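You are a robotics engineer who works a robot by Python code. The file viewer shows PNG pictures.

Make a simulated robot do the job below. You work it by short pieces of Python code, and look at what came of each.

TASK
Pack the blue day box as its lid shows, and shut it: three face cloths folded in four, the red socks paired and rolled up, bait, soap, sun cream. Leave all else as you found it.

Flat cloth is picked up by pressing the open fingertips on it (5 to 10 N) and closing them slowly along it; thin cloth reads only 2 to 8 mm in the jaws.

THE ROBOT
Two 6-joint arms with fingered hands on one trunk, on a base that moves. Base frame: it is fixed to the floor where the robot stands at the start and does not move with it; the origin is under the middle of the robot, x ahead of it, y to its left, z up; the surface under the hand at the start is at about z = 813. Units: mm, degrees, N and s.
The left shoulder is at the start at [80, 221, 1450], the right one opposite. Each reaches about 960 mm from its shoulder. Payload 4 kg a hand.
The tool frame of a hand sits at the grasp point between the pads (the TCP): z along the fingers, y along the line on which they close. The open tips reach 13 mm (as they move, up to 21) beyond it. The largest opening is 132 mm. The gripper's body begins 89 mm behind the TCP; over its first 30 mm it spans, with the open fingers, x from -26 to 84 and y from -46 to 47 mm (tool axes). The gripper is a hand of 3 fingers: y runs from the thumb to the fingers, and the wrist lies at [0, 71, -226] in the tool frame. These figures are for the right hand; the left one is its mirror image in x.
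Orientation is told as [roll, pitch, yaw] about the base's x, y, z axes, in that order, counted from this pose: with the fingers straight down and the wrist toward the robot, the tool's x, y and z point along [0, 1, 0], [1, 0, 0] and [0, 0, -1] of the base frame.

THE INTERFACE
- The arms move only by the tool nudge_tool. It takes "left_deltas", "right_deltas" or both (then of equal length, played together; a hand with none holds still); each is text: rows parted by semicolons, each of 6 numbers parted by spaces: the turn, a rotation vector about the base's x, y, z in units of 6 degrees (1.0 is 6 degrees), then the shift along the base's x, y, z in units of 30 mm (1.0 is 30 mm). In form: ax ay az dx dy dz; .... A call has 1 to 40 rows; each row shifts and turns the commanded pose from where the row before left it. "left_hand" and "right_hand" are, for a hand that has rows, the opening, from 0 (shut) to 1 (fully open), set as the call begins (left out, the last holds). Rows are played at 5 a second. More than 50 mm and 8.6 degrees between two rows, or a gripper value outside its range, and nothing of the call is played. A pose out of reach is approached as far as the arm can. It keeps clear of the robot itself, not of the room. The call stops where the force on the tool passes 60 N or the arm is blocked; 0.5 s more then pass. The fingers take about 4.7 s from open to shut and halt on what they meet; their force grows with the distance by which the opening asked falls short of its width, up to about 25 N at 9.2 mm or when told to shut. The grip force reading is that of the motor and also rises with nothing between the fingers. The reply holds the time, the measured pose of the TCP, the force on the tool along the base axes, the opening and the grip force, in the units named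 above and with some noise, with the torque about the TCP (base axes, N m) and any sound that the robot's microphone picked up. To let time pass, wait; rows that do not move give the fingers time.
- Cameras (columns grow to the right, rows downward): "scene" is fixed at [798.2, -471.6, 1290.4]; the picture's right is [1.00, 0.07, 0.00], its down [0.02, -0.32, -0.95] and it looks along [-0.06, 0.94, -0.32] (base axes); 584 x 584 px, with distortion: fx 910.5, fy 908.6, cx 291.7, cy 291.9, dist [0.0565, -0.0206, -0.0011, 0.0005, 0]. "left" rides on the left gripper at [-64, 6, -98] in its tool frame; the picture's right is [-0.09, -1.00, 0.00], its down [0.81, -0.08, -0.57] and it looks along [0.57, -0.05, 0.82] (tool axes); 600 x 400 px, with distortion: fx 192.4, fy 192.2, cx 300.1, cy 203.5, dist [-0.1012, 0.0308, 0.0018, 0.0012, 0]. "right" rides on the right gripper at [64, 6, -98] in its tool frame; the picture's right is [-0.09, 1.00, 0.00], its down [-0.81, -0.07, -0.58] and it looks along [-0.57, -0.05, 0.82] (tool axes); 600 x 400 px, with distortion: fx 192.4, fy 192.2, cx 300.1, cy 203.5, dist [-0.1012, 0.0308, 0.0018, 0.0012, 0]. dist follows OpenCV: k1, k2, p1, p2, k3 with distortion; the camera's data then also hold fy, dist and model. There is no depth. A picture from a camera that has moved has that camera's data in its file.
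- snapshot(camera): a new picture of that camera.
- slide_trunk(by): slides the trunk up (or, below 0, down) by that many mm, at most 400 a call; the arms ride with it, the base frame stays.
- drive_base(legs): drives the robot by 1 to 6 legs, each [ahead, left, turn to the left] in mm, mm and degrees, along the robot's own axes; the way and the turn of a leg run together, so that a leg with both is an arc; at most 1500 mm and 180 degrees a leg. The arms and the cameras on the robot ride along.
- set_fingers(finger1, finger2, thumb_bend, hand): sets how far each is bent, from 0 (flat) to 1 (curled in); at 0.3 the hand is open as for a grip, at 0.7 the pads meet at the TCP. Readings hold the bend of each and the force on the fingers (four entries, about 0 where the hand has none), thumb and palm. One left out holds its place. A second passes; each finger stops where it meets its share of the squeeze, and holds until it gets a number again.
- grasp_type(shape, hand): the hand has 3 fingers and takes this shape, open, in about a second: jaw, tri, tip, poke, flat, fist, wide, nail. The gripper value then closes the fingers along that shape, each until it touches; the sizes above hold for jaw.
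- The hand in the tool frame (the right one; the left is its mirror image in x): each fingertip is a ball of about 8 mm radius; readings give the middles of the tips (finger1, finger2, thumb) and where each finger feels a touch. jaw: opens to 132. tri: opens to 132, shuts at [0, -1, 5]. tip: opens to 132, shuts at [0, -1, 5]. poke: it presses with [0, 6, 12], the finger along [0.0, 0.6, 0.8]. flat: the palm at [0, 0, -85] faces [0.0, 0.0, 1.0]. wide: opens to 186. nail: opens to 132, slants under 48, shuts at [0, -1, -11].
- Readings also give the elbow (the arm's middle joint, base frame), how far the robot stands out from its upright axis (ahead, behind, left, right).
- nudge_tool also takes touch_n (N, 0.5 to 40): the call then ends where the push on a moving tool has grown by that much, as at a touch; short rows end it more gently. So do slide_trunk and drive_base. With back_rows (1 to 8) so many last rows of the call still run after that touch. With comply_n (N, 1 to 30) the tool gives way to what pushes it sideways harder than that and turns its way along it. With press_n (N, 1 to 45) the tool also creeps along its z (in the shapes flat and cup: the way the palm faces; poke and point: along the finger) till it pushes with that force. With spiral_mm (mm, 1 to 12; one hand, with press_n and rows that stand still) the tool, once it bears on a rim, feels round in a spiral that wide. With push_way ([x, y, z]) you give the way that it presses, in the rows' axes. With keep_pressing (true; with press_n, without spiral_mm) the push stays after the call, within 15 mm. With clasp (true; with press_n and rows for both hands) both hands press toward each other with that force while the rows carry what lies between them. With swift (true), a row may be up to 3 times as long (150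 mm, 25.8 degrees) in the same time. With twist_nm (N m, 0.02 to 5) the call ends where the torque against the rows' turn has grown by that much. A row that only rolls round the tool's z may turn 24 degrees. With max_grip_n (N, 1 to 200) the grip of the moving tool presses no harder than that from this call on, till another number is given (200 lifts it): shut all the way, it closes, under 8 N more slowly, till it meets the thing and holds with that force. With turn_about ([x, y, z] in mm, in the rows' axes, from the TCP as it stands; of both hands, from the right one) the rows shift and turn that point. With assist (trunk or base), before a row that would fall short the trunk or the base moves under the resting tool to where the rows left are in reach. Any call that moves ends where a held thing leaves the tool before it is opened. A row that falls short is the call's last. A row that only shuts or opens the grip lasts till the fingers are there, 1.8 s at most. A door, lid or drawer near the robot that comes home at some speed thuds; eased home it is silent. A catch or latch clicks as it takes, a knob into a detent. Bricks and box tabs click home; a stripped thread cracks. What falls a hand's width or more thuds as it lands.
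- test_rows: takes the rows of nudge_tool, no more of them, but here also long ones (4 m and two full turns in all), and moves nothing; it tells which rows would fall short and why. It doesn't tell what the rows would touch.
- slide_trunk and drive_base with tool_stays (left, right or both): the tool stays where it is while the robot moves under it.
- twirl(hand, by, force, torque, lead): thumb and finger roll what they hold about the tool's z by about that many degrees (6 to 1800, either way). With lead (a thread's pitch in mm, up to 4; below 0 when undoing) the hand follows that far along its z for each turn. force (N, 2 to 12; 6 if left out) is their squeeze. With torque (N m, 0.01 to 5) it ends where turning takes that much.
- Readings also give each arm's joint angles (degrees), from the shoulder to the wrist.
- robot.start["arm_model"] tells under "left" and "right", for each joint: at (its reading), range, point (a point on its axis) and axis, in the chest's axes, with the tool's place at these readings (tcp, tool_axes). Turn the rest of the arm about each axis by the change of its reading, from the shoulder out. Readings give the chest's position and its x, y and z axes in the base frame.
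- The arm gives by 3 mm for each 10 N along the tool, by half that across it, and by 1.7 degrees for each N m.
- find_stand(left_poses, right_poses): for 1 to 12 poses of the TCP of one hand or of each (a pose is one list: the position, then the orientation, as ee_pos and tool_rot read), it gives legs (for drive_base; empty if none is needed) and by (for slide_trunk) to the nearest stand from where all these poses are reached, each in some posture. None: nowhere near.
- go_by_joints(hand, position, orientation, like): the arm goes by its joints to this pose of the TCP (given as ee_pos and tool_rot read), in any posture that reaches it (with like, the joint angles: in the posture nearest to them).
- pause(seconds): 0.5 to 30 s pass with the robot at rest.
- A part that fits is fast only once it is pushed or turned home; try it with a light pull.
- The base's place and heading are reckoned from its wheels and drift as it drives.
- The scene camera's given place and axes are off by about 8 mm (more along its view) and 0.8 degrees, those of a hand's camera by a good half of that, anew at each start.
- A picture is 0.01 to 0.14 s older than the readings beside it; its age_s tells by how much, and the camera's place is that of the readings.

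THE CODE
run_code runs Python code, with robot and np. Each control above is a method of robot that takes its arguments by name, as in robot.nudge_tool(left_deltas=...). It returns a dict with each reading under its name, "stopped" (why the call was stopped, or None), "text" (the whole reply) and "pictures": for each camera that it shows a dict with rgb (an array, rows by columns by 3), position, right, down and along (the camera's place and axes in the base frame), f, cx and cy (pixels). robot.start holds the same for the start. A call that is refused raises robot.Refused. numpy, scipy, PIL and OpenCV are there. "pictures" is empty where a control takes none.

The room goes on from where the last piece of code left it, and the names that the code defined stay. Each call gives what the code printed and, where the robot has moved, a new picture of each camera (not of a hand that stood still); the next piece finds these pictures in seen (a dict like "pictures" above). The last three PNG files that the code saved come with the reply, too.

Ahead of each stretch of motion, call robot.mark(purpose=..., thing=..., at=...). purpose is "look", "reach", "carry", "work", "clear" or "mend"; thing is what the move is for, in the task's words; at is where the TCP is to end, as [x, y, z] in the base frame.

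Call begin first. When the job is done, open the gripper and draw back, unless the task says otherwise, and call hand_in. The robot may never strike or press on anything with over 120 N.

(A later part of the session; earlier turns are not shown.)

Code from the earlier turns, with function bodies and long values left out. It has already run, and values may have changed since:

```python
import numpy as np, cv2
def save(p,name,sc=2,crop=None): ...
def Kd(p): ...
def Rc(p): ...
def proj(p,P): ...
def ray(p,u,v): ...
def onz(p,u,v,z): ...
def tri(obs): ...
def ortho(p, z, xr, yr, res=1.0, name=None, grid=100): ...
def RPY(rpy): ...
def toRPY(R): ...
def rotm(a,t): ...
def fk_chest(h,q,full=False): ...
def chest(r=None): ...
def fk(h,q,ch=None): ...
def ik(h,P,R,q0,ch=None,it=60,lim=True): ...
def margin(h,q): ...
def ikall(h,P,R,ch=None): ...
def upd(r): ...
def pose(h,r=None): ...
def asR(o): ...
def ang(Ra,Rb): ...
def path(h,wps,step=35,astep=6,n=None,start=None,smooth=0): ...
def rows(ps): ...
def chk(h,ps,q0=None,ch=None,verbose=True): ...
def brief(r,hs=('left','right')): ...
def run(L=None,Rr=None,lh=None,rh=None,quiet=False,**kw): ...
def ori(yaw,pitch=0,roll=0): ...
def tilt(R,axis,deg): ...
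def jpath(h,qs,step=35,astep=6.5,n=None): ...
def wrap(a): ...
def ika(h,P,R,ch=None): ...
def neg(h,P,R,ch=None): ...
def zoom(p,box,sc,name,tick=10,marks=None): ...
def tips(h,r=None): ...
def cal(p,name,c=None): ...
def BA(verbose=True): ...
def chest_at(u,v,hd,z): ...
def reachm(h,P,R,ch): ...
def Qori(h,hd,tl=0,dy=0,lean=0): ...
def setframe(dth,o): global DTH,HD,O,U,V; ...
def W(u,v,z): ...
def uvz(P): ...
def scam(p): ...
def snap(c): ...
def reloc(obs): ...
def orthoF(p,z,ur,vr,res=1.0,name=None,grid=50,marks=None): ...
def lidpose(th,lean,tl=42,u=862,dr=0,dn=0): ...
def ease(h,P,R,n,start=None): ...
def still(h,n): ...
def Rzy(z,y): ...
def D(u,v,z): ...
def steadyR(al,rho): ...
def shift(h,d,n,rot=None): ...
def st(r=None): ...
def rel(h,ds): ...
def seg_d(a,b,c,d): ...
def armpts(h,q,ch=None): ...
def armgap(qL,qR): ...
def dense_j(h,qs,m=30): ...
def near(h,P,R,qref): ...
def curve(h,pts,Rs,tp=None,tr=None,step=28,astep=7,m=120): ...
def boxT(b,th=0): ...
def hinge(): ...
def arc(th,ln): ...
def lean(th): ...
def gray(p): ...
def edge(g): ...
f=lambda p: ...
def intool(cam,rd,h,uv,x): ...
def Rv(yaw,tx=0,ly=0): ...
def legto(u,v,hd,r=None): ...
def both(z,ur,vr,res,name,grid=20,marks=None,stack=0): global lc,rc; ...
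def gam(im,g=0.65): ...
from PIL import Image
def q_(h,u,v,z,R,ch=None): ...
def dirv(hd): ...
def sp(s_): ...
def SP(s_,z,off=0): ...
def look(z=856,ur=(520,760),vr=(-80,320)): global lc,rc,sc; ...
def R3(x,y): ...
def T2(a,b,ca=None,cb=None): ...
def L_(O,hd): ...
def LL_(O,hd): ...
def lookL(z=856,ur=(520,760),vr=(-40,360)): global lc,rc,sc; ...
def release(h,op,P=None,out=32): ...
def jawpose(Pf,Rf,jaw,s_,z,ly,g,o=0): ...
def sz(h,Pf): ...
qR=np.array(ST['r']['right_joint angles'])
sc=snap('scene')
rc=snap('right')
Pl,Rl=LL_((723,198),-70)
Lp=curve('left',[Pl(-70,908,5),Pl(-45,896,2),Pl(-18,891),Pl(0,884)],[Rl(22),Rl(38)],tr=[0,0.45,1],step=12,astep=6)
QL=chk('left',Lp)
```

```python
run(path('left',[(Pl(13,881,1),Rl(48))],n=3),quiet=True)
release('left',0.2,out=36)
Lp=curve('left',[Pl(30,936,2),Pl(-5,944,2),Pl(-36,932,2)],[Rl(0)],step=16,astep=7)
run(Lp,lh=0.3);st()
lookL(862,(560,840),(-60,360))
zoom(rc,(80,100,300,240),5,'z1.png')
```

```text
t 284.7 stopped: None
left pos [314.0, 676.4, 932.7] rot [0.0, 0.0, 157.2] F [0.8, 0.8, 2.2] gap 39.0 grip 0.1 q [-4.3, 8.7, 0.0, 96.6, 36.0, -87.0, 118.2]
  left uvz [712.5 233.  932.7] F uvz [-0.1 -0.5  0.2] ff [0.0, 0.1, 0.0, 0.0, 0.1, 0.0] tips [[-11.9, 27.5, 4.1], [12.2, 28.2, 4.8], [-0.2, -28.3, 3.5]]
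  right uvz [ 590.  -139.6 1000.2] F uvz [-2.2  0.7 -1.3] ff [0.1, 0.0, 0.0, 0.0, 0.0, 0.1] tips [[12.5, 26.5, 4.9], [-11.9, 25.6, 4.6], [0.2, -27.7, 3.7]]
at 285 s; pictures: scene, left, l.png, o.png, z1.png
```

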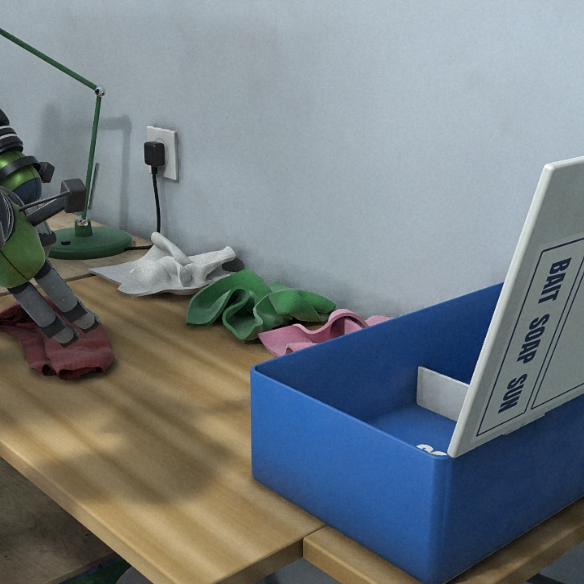

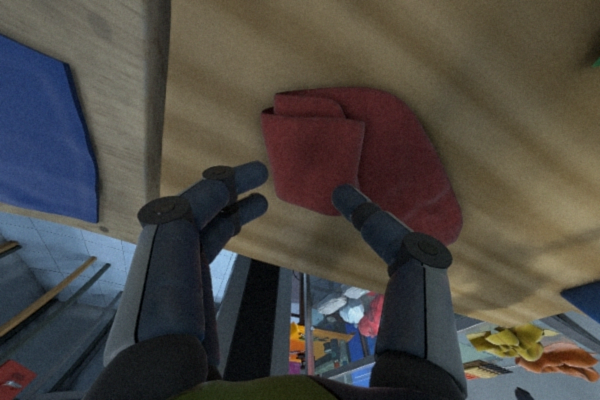

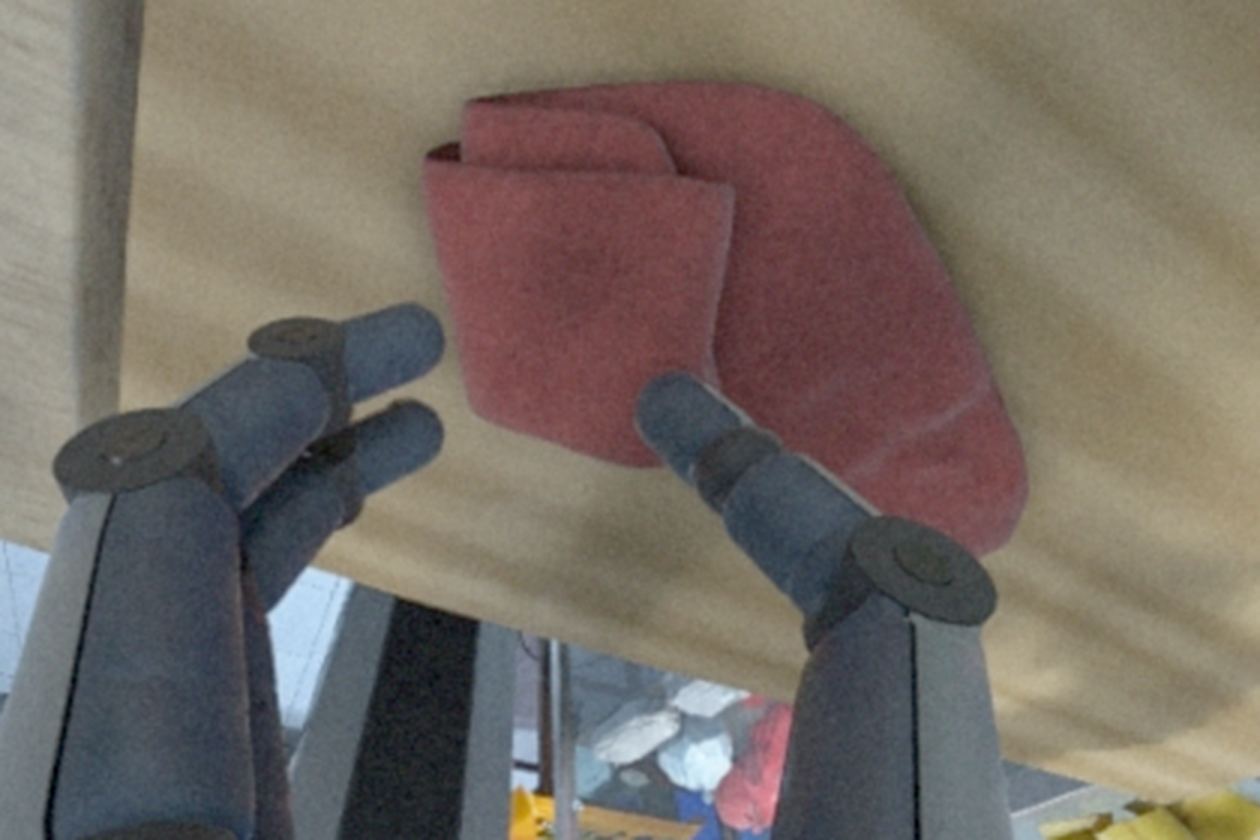

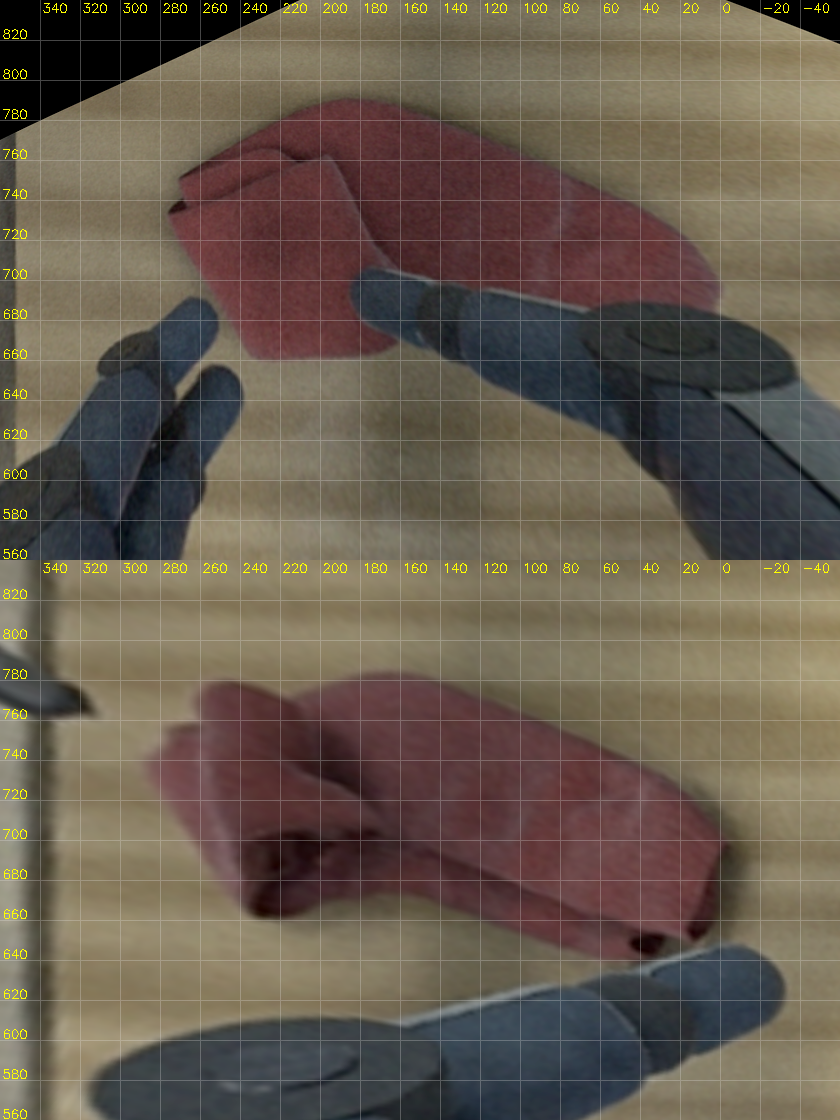

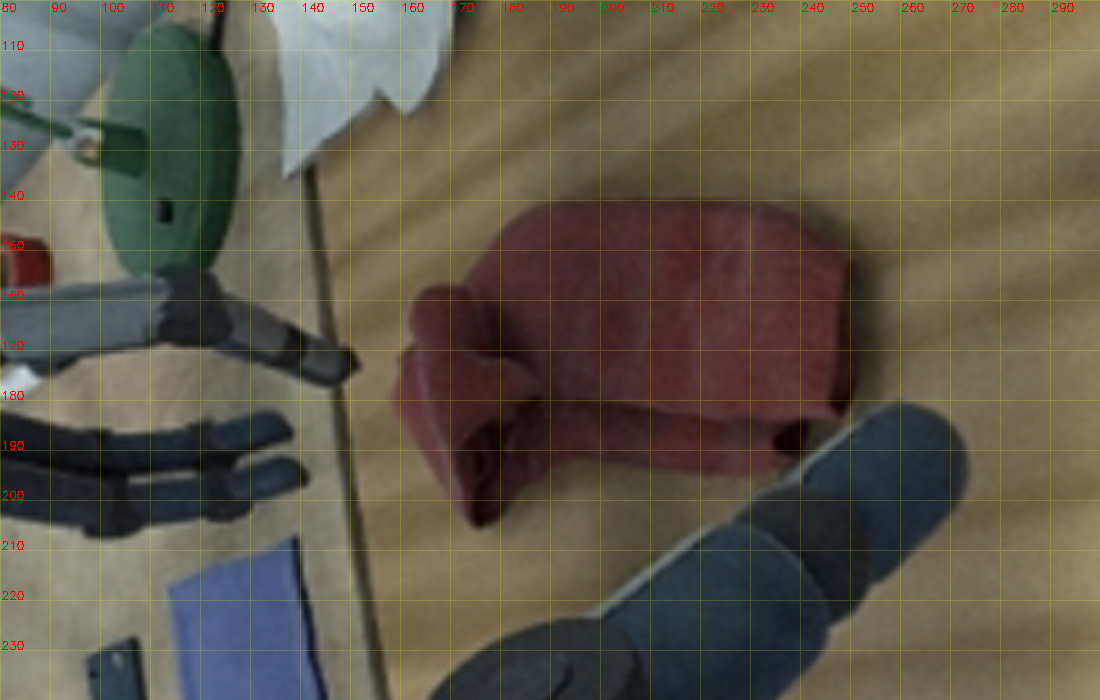

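```python
Pl,Rl=LL_((704,256),-62)
robot.mark(purpose="work",thing="red socks",at=Pl(11,867).tolist())
Lp=curve('left',[Pl(13,900),Pl(11,870)],[Rl(-3)],step=17)
run(Lp,lh=0.24,quiet=True)
run(still('left',3),press_n=8,quiet=True);st();print(sz('left',Pl))
lc=snap('left');Image.fromarray(gam(lc['rgb'][60:340,120:540])).resize((840,560),Image.LANCZOS).save('l0.png')
dd=np.r_[dirv(-62),0]
run(rel('left',[tuple(dd*k) for k in (1,3.5,6,9,11,12,12)]),lh=0,press_n=9);st();print(sz('left',Pl))
lookL(862,(560,840),(-60,360))
```

```text
left uvz [708.9 246.2 870.5] F uvz [-1.5  1.2  4.6] ff [0.0, 0.1, 0.1, 0.0, 0.0, 0.0] tips [[-12.0, 23.2, 4.9], [11.9, 24.1, 4.9], [-0.6, -23.7, 4.9]]
  right uvz [ 590.  -139.8 1000.1] F uvz [-2.2  0.7 -1.2] ff [0.0, 0.0, 0.0, 0.0, 0.0, 0.0] tips [[12.5, 26.5, 4.9], [-11.9, 25.6, 4.6], [0.2, -27.7, 3.7]]
[(-11.9, 864.2), (-12.7, 864.2), (34.9, 867.0)]
t 289.1 stopped: None
left pos [313.9, 680.4, 869.4] rot [0.0, 3.4, 165.4] F [-0.3, 0.9, 8.5] gap 0.0 grip 24.5 q [-2.9, 6.1, 0.0, 88.4, 38.1, -72.8, 116.5]
  left uvz [715.4 235.8 869.4] F uvz [-0.8  0.4  6.5] ff [0.0, 0.0, 0.0, 0.0, 0.1, 0.1] tips [[-11.8, 8.3, 6.2], [11.9, 5.7, 6.0], [0.5, -10.6, 3.9]]
  right uvz [ 589.9 -140.1 1000.1] F uvz [-2.3  0.7 -1.2] ff [0.1, 0.0, 0.1, 0.0, 0.0, 0.0] tips [[12.5, 26.5, 4.9], [-11.9, 25.6, 4.6], [0.2, -27.7, 3.7]]
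[(15.2, 862.7), (17.9, 863.1), (34.0, 866.1)]
at 292 s; pictures: scene, left, l0.png, l.png, o.png
```

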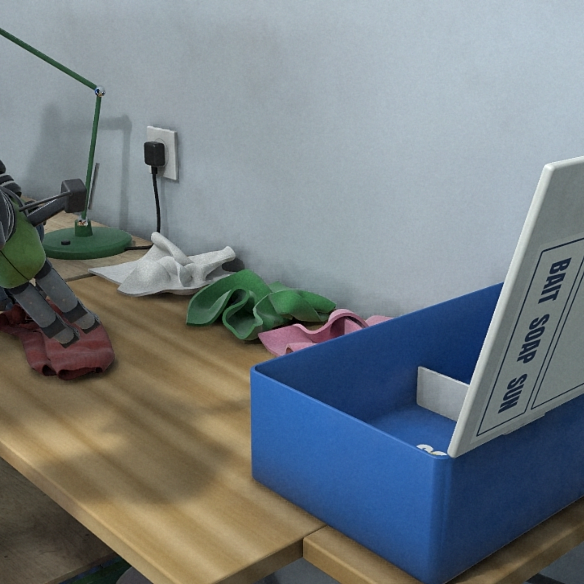

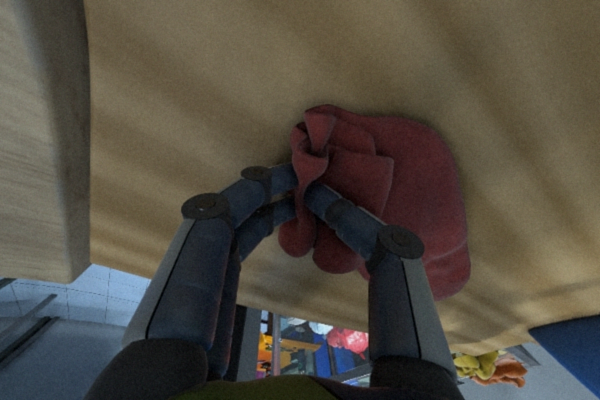

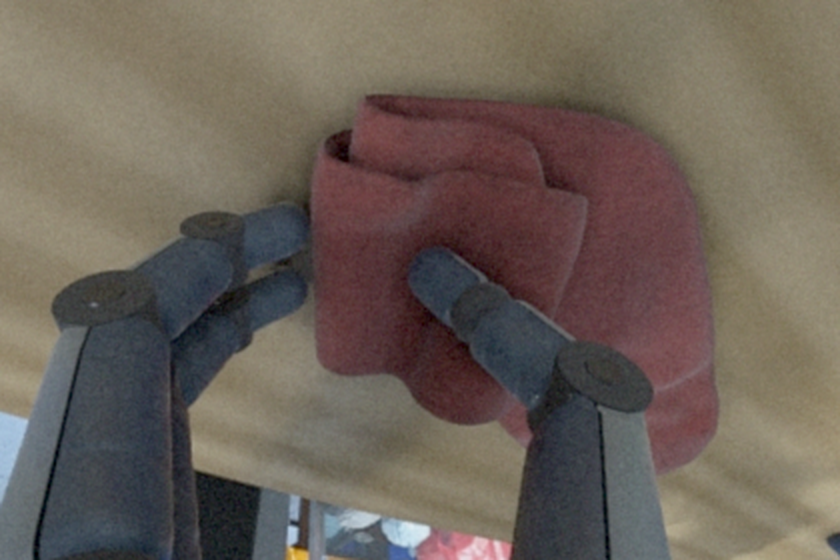

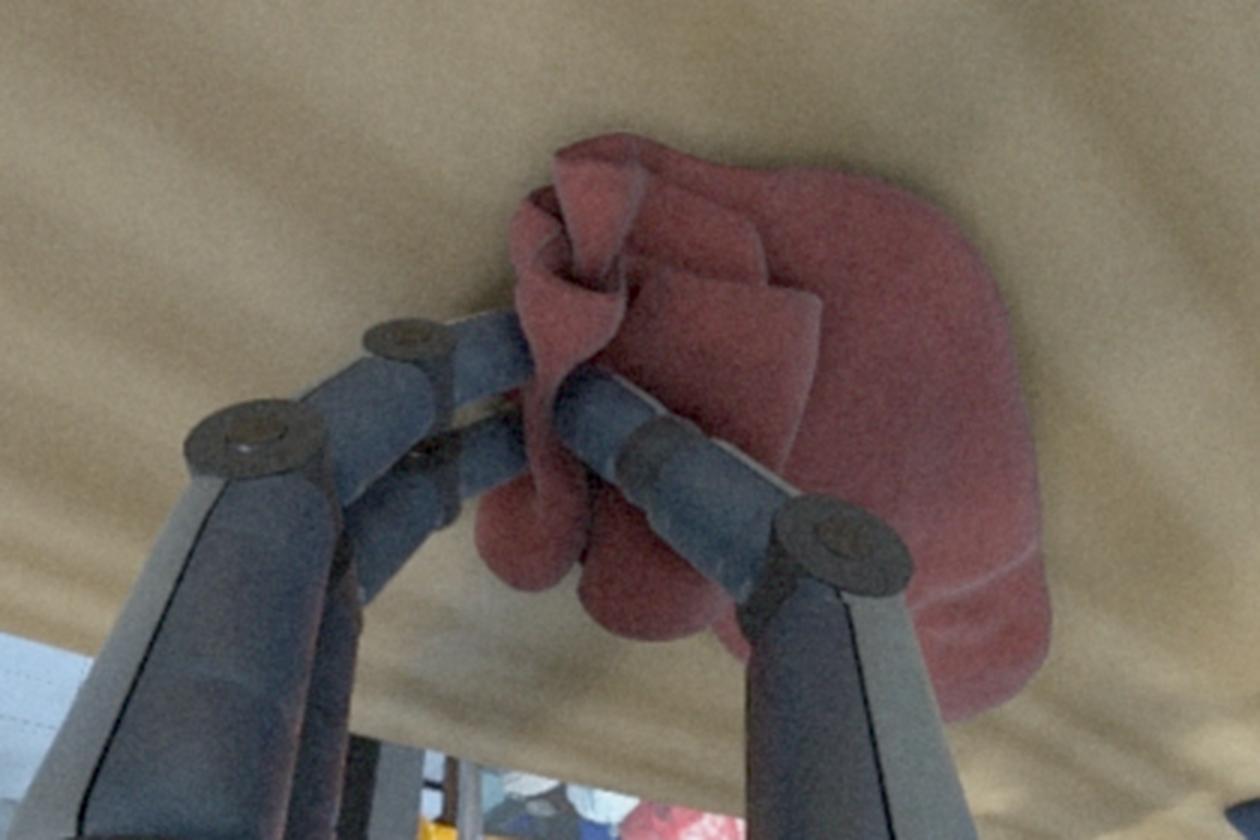

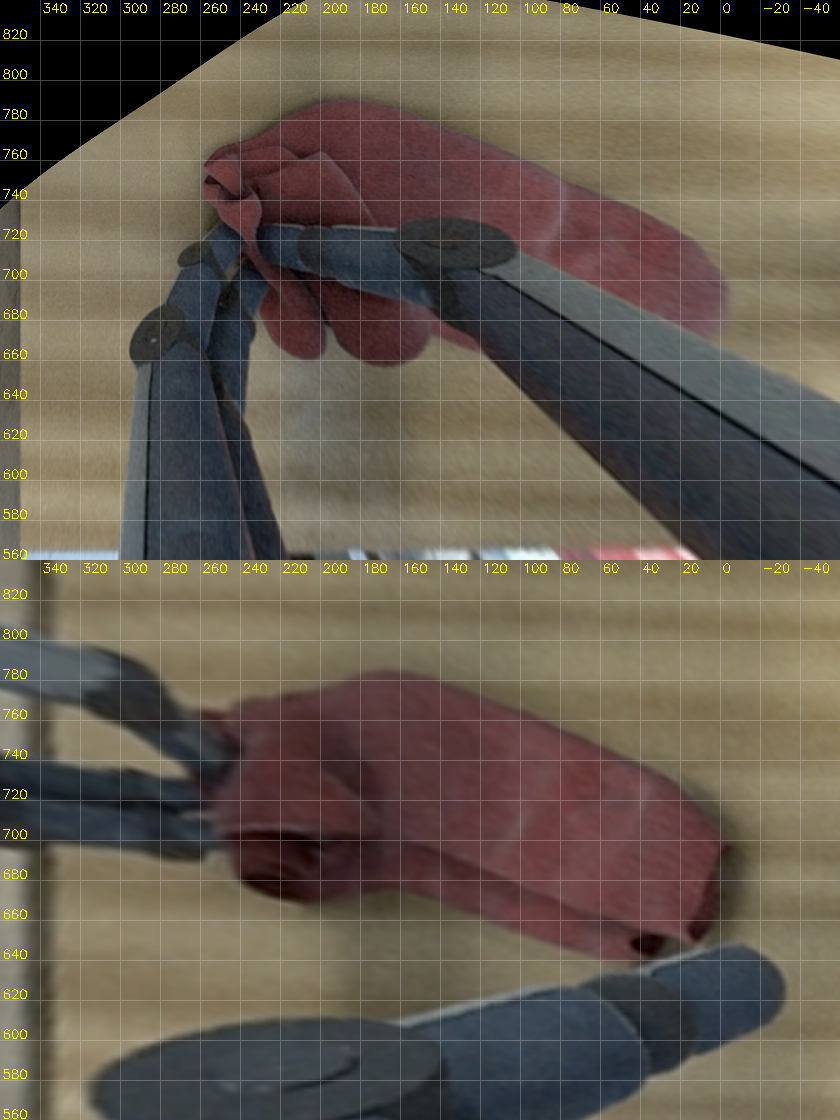

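```python
robot.mark(purpose="work",thing="red socks",at=W(722,140,892).tolist())
Lp=curve('left',[W(718,226,898),W(726,196,924),W(726,162,914),W(722,140,892)],[Rv(96,0,14),Rv(70,0,42)],tr=[0,0.45,1],step=13,astep=6)
QL=chk('left',Lp);print([round(armgap(q,qR)) for q in QL],[round(margin('left',q)) for q in QL])
```

```text
left n 12 err 0.0 margin 20.8 maxdj 4.5 end q [-32.9  22.5   0.   68.3  -1.8 -91.4 102.8]
[404, 396, 387, 376, 365, 353, 338, 320, 302, 284, 267, 250, 230] [42, 38, 34, 30, 26, 23, 21, 21, 21, 21, 21, 22, 24]
at 292 s; pictures: none, as the robot has not moved
```

```python
run(Lp);st()
lookL(862,(560,840),(-60,360))
zoom(rc,(80,100,300,240),5,'z1.png')
```

```text
t 298.4 stopped: None
left pos [388.5, 619.0, 890.0] rot [0.2, -42.5, 117.1] F [-0.1, -0.1, 1.7] gap 0.0 grip 25.4 q [-33.5, 21.9, 0.0, 69.2, -2.4, -91.7, 103.4]
  left uvz [721.  139.4 890. ] F uvz [-1.4 -0.4 -0.3] ff [0.0, 0.0, 0.0, 0.1, 0.0, 0.0] tips [[-11.9, 7.0, 6.0], [11.9, 5.7, 6.0], [-0.5, -9.8, 2.9]]
  right uvz [ 589.9 -140.7 1000. ] F uvz [-2.3  0.9 -1.5] ff [0.0, 0.1, 0.0, 0.1, 0.0, 0.1] tips [[12.5, 26.5, 4.9], [-11.9, 25.6, 4.6], [0.2, -27.7, 3.7]]
at 298 s; pictures: scene, left, l.png, o.png, z1.png
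```

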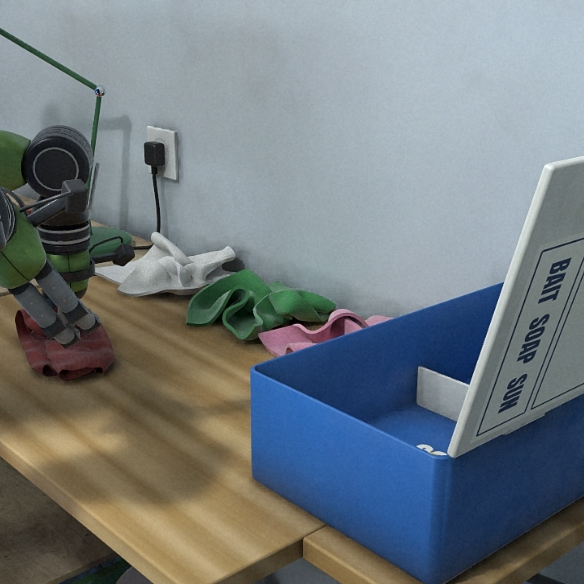

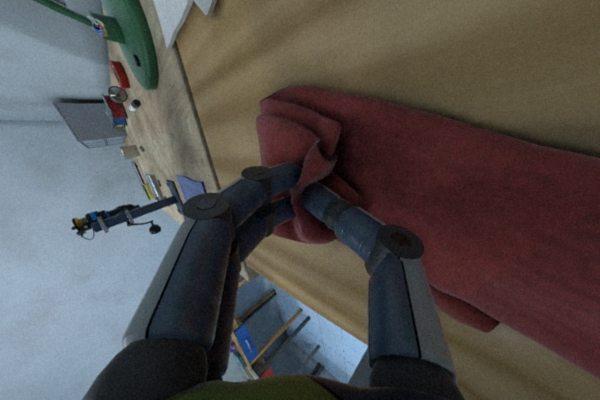

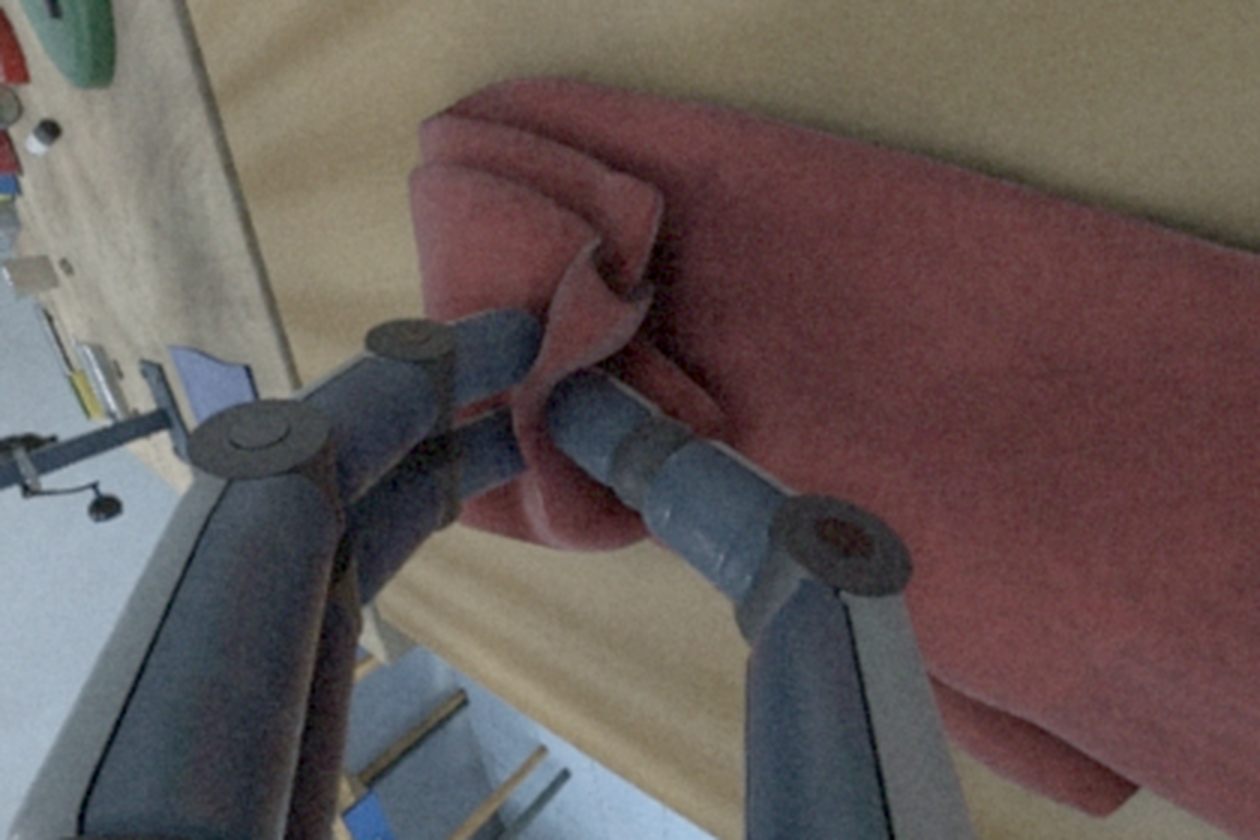

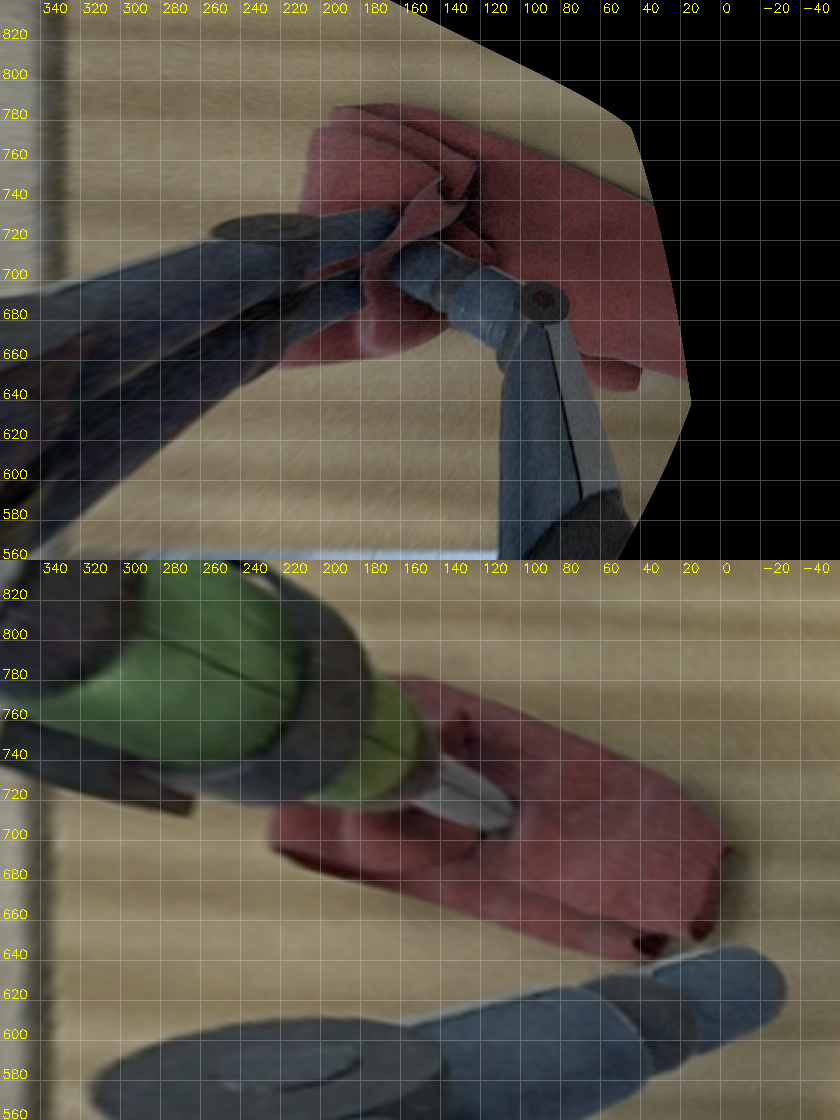

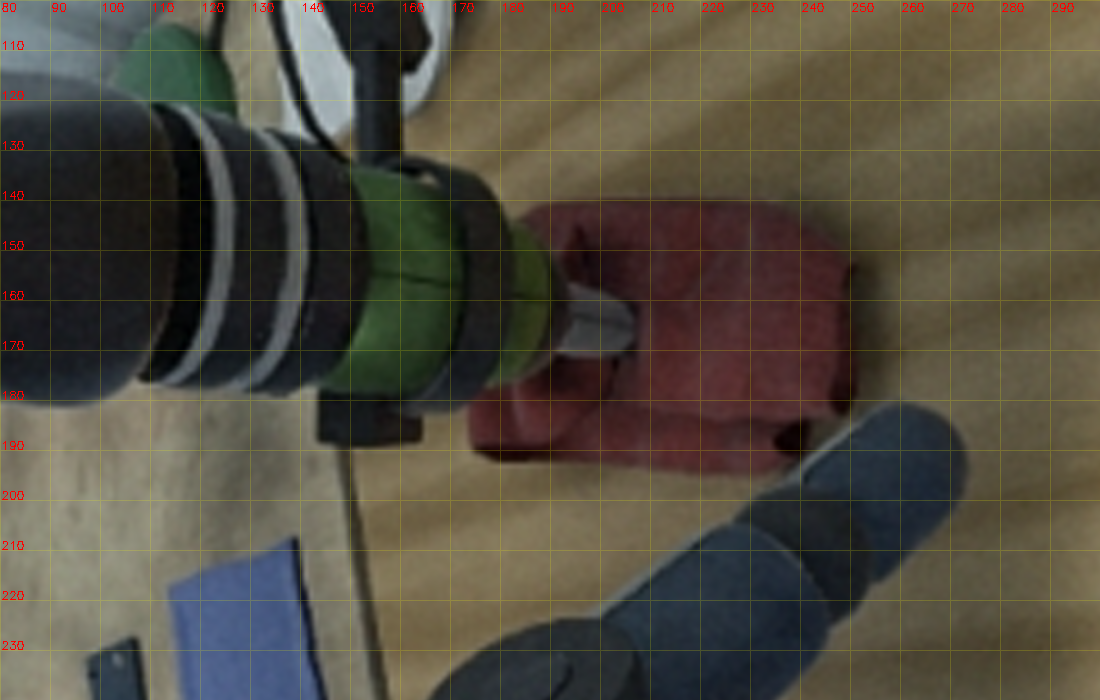

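```python
robot.mark(purpose="mend",thing="red socks",at=W(732,180,948).tolist())
Lp=curve('left',[W(726,152,920),W(732,180,948)],[Rv(76,-6,12)],step=15,astep=7)
QL=chk('left',Lp)
run(Lp);st()
lookL(862,(560,840),(-60,360))
zoom(rc,(100,110,280,230),7,'z1.png')
```

```text
left n 5 err 0.0 margin 16.1 maxdj 6.7 end q [-14.9  15.9   0.   90.5  28.4 -98.9  95.7]
t 300.1 stopped: None
left pos [366.3, 654.5, 948.1] rot [-6.4, -11.7, 124.7] F [0.0, 0.1, 0.7] gap 0.0 grip 24.9 q [-15.0, 15.2, 0.0, 91.9, 28.5, -99.0, 96.1]
  left uvz [732.  179.8 948.1] F uvz [-1.1 -0.4 -1.3] ff [0.0, 0.0, 0.1, 0.0, 0.0, 0.1] tips [[-11.9, 7.0, 6.0], [12.6, 4.2, 6.4], [-0.5, -9.8, 2.9]]
  right uvz [ 590.1 -140.4 1000. ] F uvz [-2.7  0.5 -1.3] ff [0.1, 0.0, 0.0, 0.0, 0.0, 0.1] tips [[12.5, 26.5, 4.9], [-11.9, 25.6, 4.6], [0.2, -27.7, 3.7]]
at 300 s; pictures: scene, left, l.png, o.png, z1.png
```

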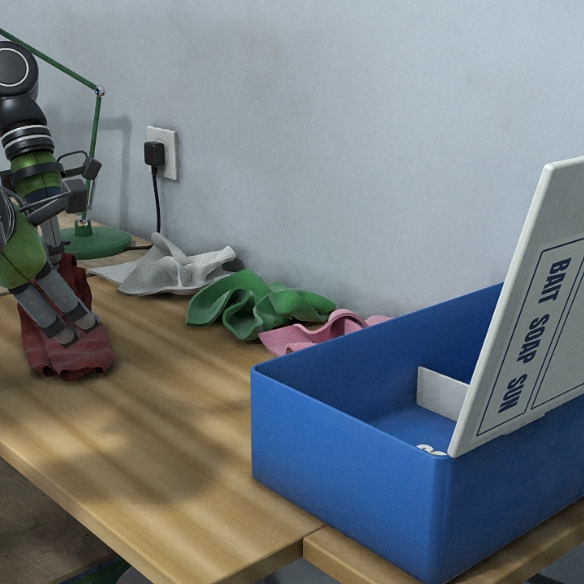

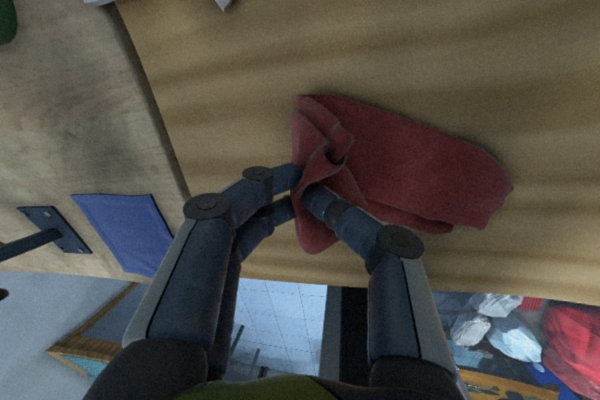

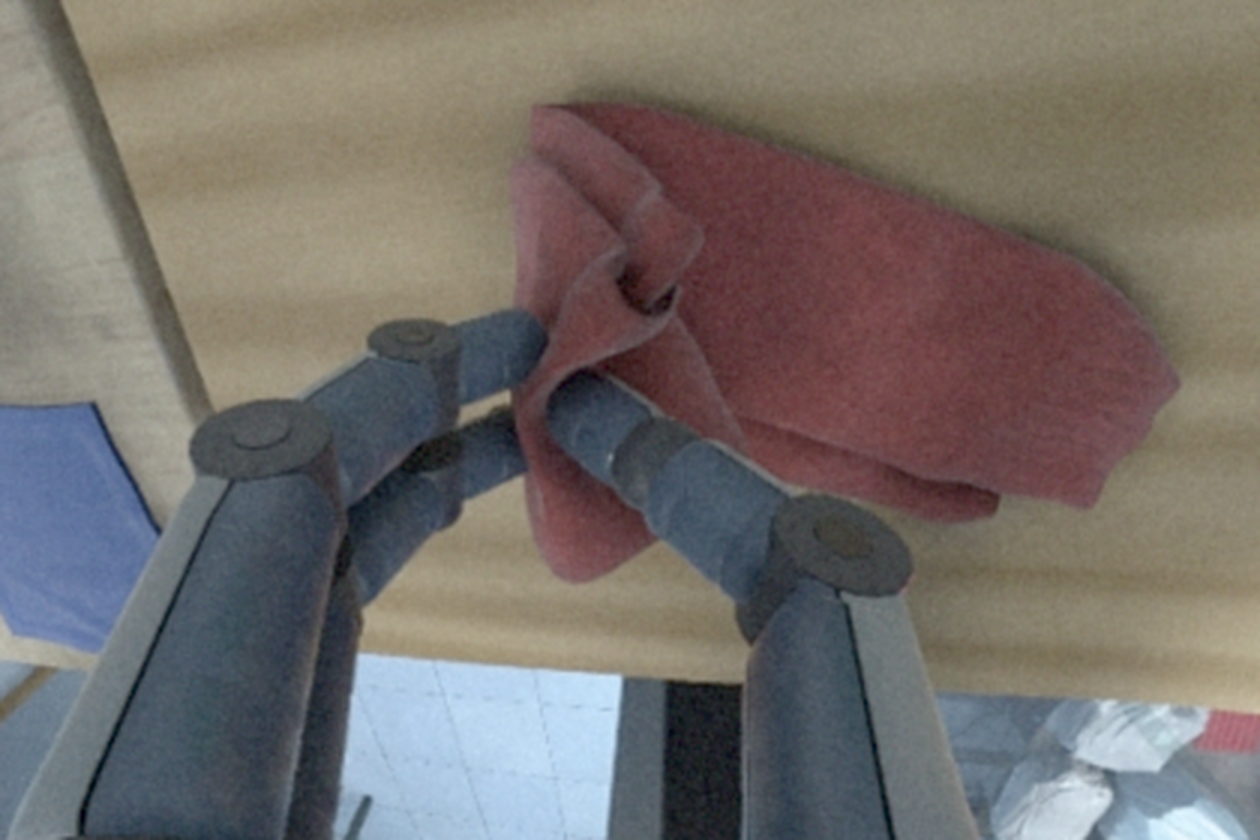

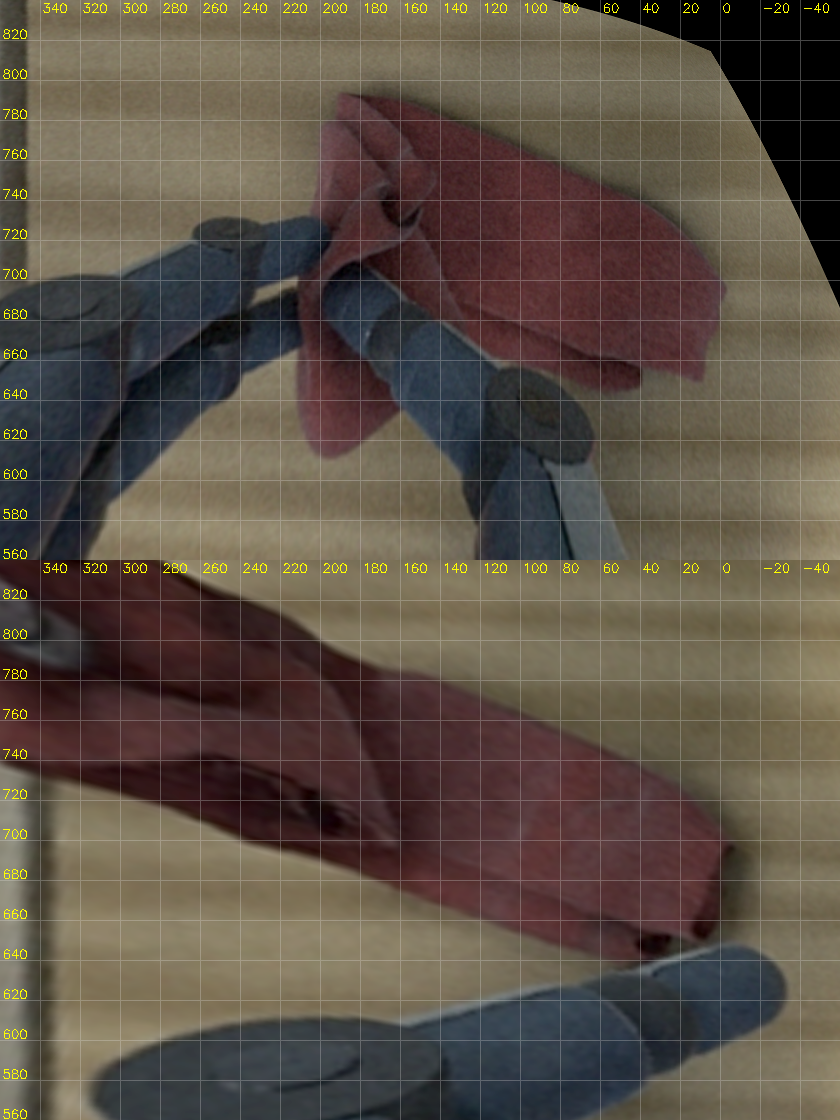

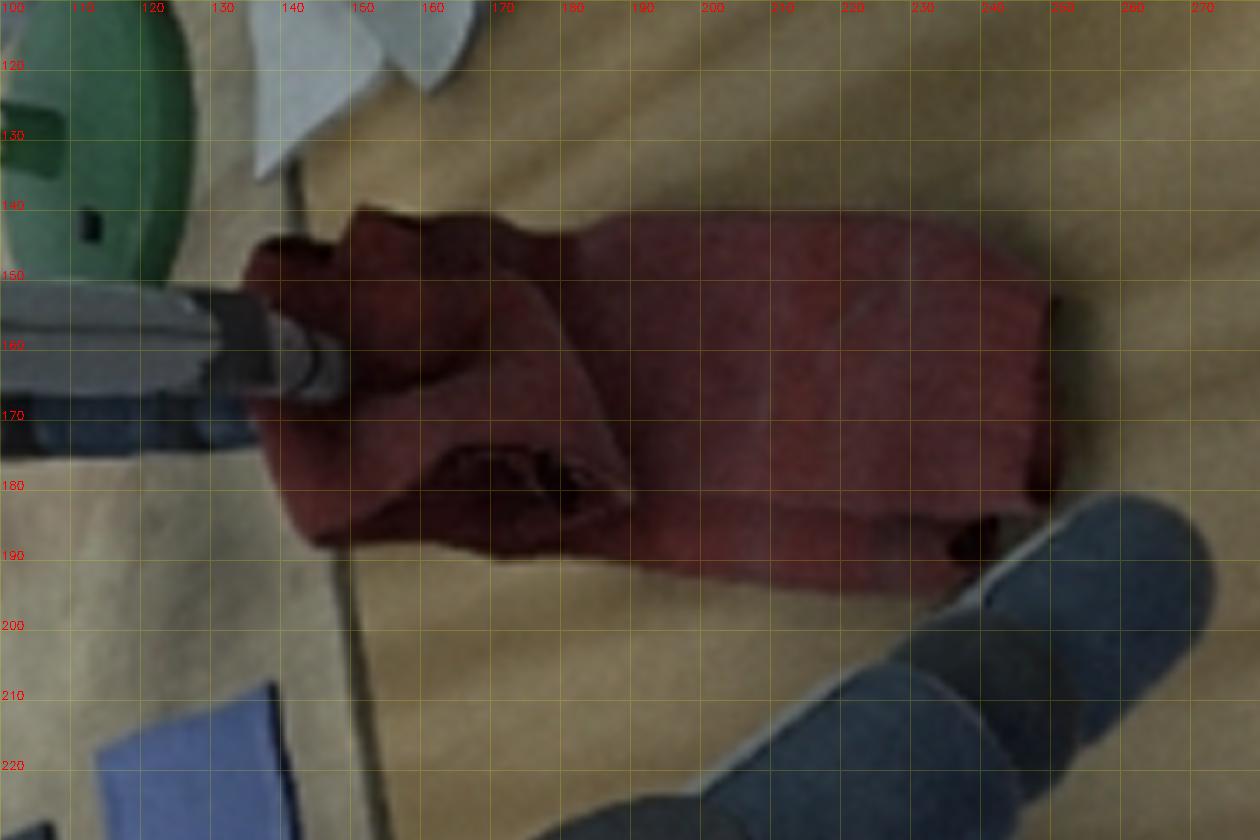

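```python
Lp=curve('left',[W(731,168,972)],[Rv(76,-6,14)],step=9,astep=7)
QL=chk('left',Lp)
run(Lp);st()
lookL(862,(560,840),(-60,360))
zoom(rc,(100,110,280,230),7,'z1.png')
zoom(sc,(0,220,140,400),5,'z2.png')
```

```text
left n 3 err 0.0 margin 13.6 maxdj 1.2 end q [ -17.3   17.1    0.    93.    26.3 -101.4   99.1]
t 301.1 stopped: None
left pos [374.4, 646.3, 971.3] rot [-6.1, -13.9, 124.7] F [0.1, 0.4, 0.3] gap 0.0 grip 25.2 q [-17.5, 16.7, 0.0, 93.9, 26.3, -101.7, 99.4]
  left uvz [731.4 168.2 971.3] F uvz [-0.9 -0.2 -1.7] ff [0.0, 0.0, 0.0, 0.0, 0.1, 0.0] tips [[-11.9, 7.0, 6.0], [12.6, 4.2, 6.4], [-0.5, -9.8, 2.9]]
  right uvz [ 590.  -140.2 1000. ] F uvz [-2.5  0.4 -1.5] ff [0.0, 0.0, 0.1, 0.0, 0.1, 0.0] tips [[12.5, 26.5, 4.9], [-11.9, 25.6, 4.6], [0.2, -27.7, 3.7]]
at 301 s; pictures: scene, left, o.png, z1.png, z2.png
```

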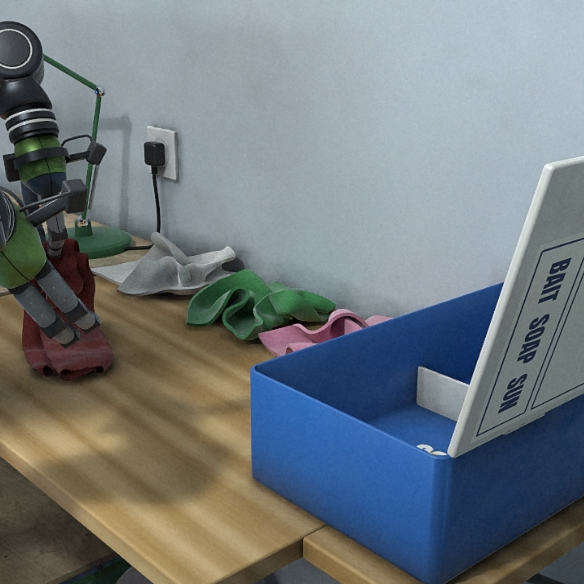

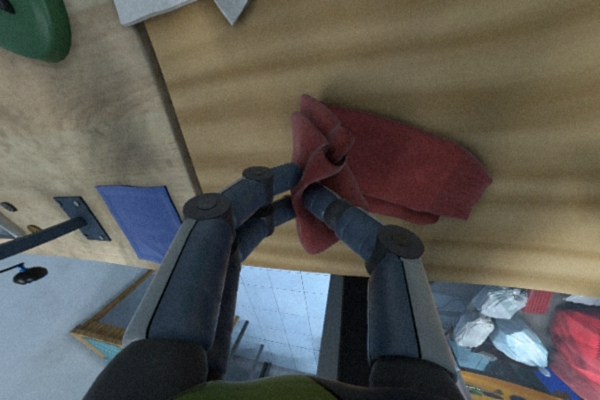

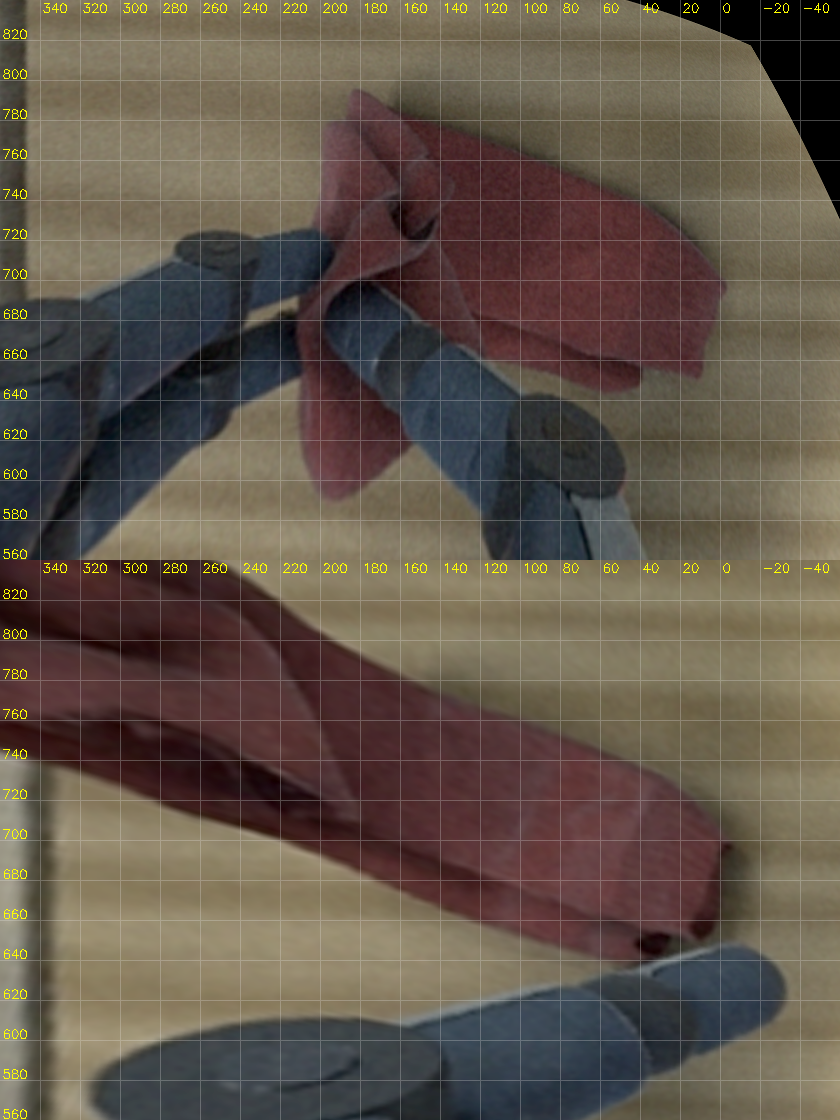

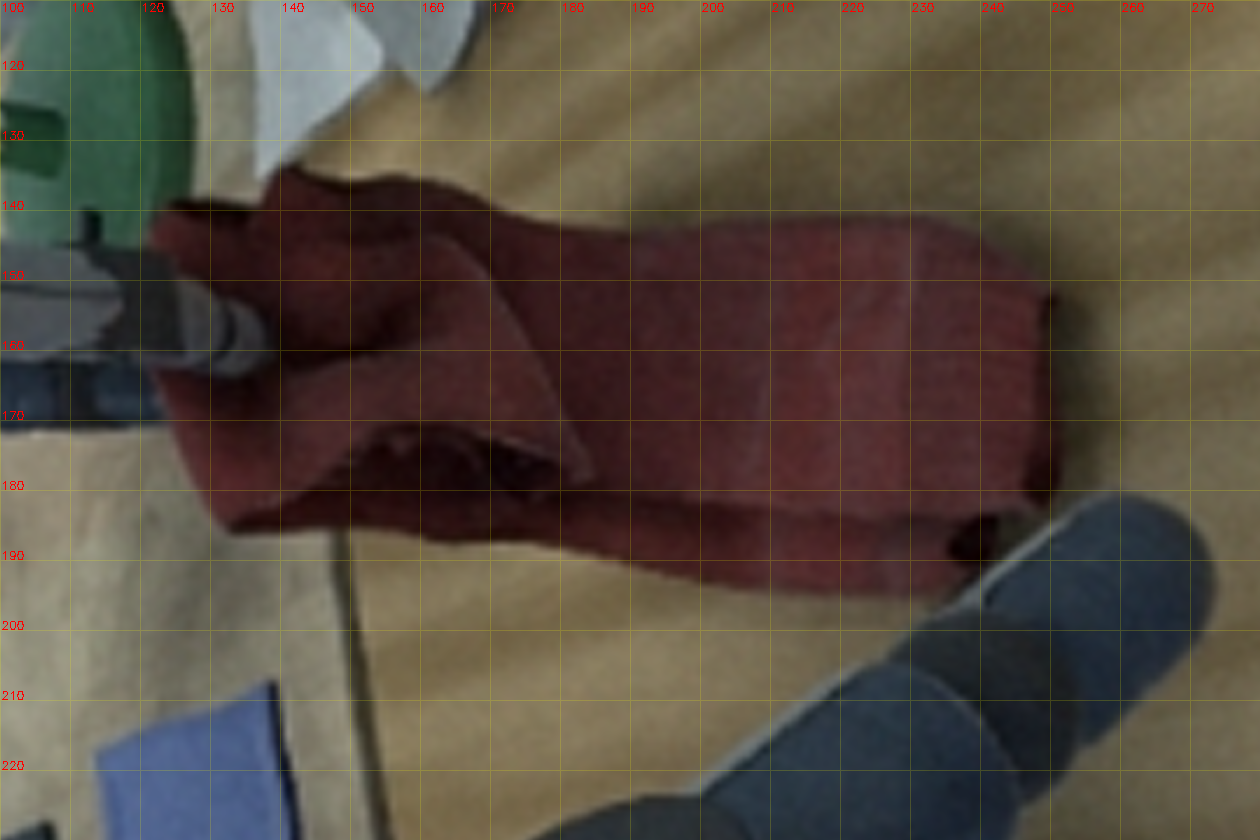

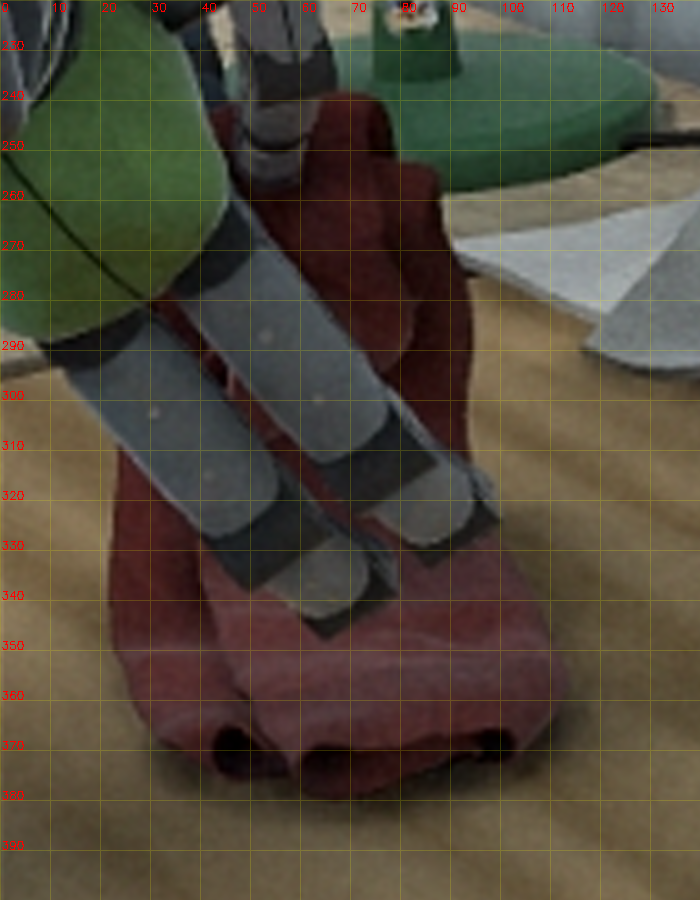

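```python
robot.mark(purpose="work",thing="red socks",at=W(716,100,894).tolist())
Lp=curve('left',[W(728,146,952),W(722,118,926),W(716,100,894)],[Rv(72,-2,40),Rv(70,0,42)],tr=[0,0.4,1],step=11,astep=7)
QL=chk('left',Lp);print([round(armgap(q,qR)) for q in QL])
run(Lp);st()
lookL(862,(560,840),(-60,360))
zoom(rc,(100,110,280,230),7,'z1.png')
```

```text
left n 10 err 0.0 margin 13.6 maxdj 7.0 end q [-36.9  25.7   0.   63.8  -1.8 -90.1 106.8]
[323, 302, 281, 261, 242, 233, 224, 215, 207, 200, 193]
t 303.6 stopped: None
left pos [414.3, 588.0, 894.1] rot [0.2, -42.1, 117.0] F [-0.3, 0.2, 1.3] gap 0.0 grip 24.8 q [-37.3, 25.1, 0.0, 65.0, -2.0, -90.8, 107.1]
  left uvz [715.7  99.4 894.1] F uvz [-1.3 -0.1 -0.7] ff [0.1, 0.0, 0.0, 0.0, 0.1, 0.1] tips [[-11.9, 7.0, 6.0], [11.7, 5.6, 6.1], [0.5, -8.5, 3.2]]
  right uvz [ 590.1 -140.7  999.9] F uvz [-2.3  0.2 -1.9] ff [0.1, 0.0, 0.1, 0.0, 0.1, 0.1] tips [[12.5, 26.5, 4.9], [-11.9, 25.6, 4.6], [0.2, -27.7, 3.7]]
at 306 s; pictures: scene, left, l.png, o.png, z1.png
```

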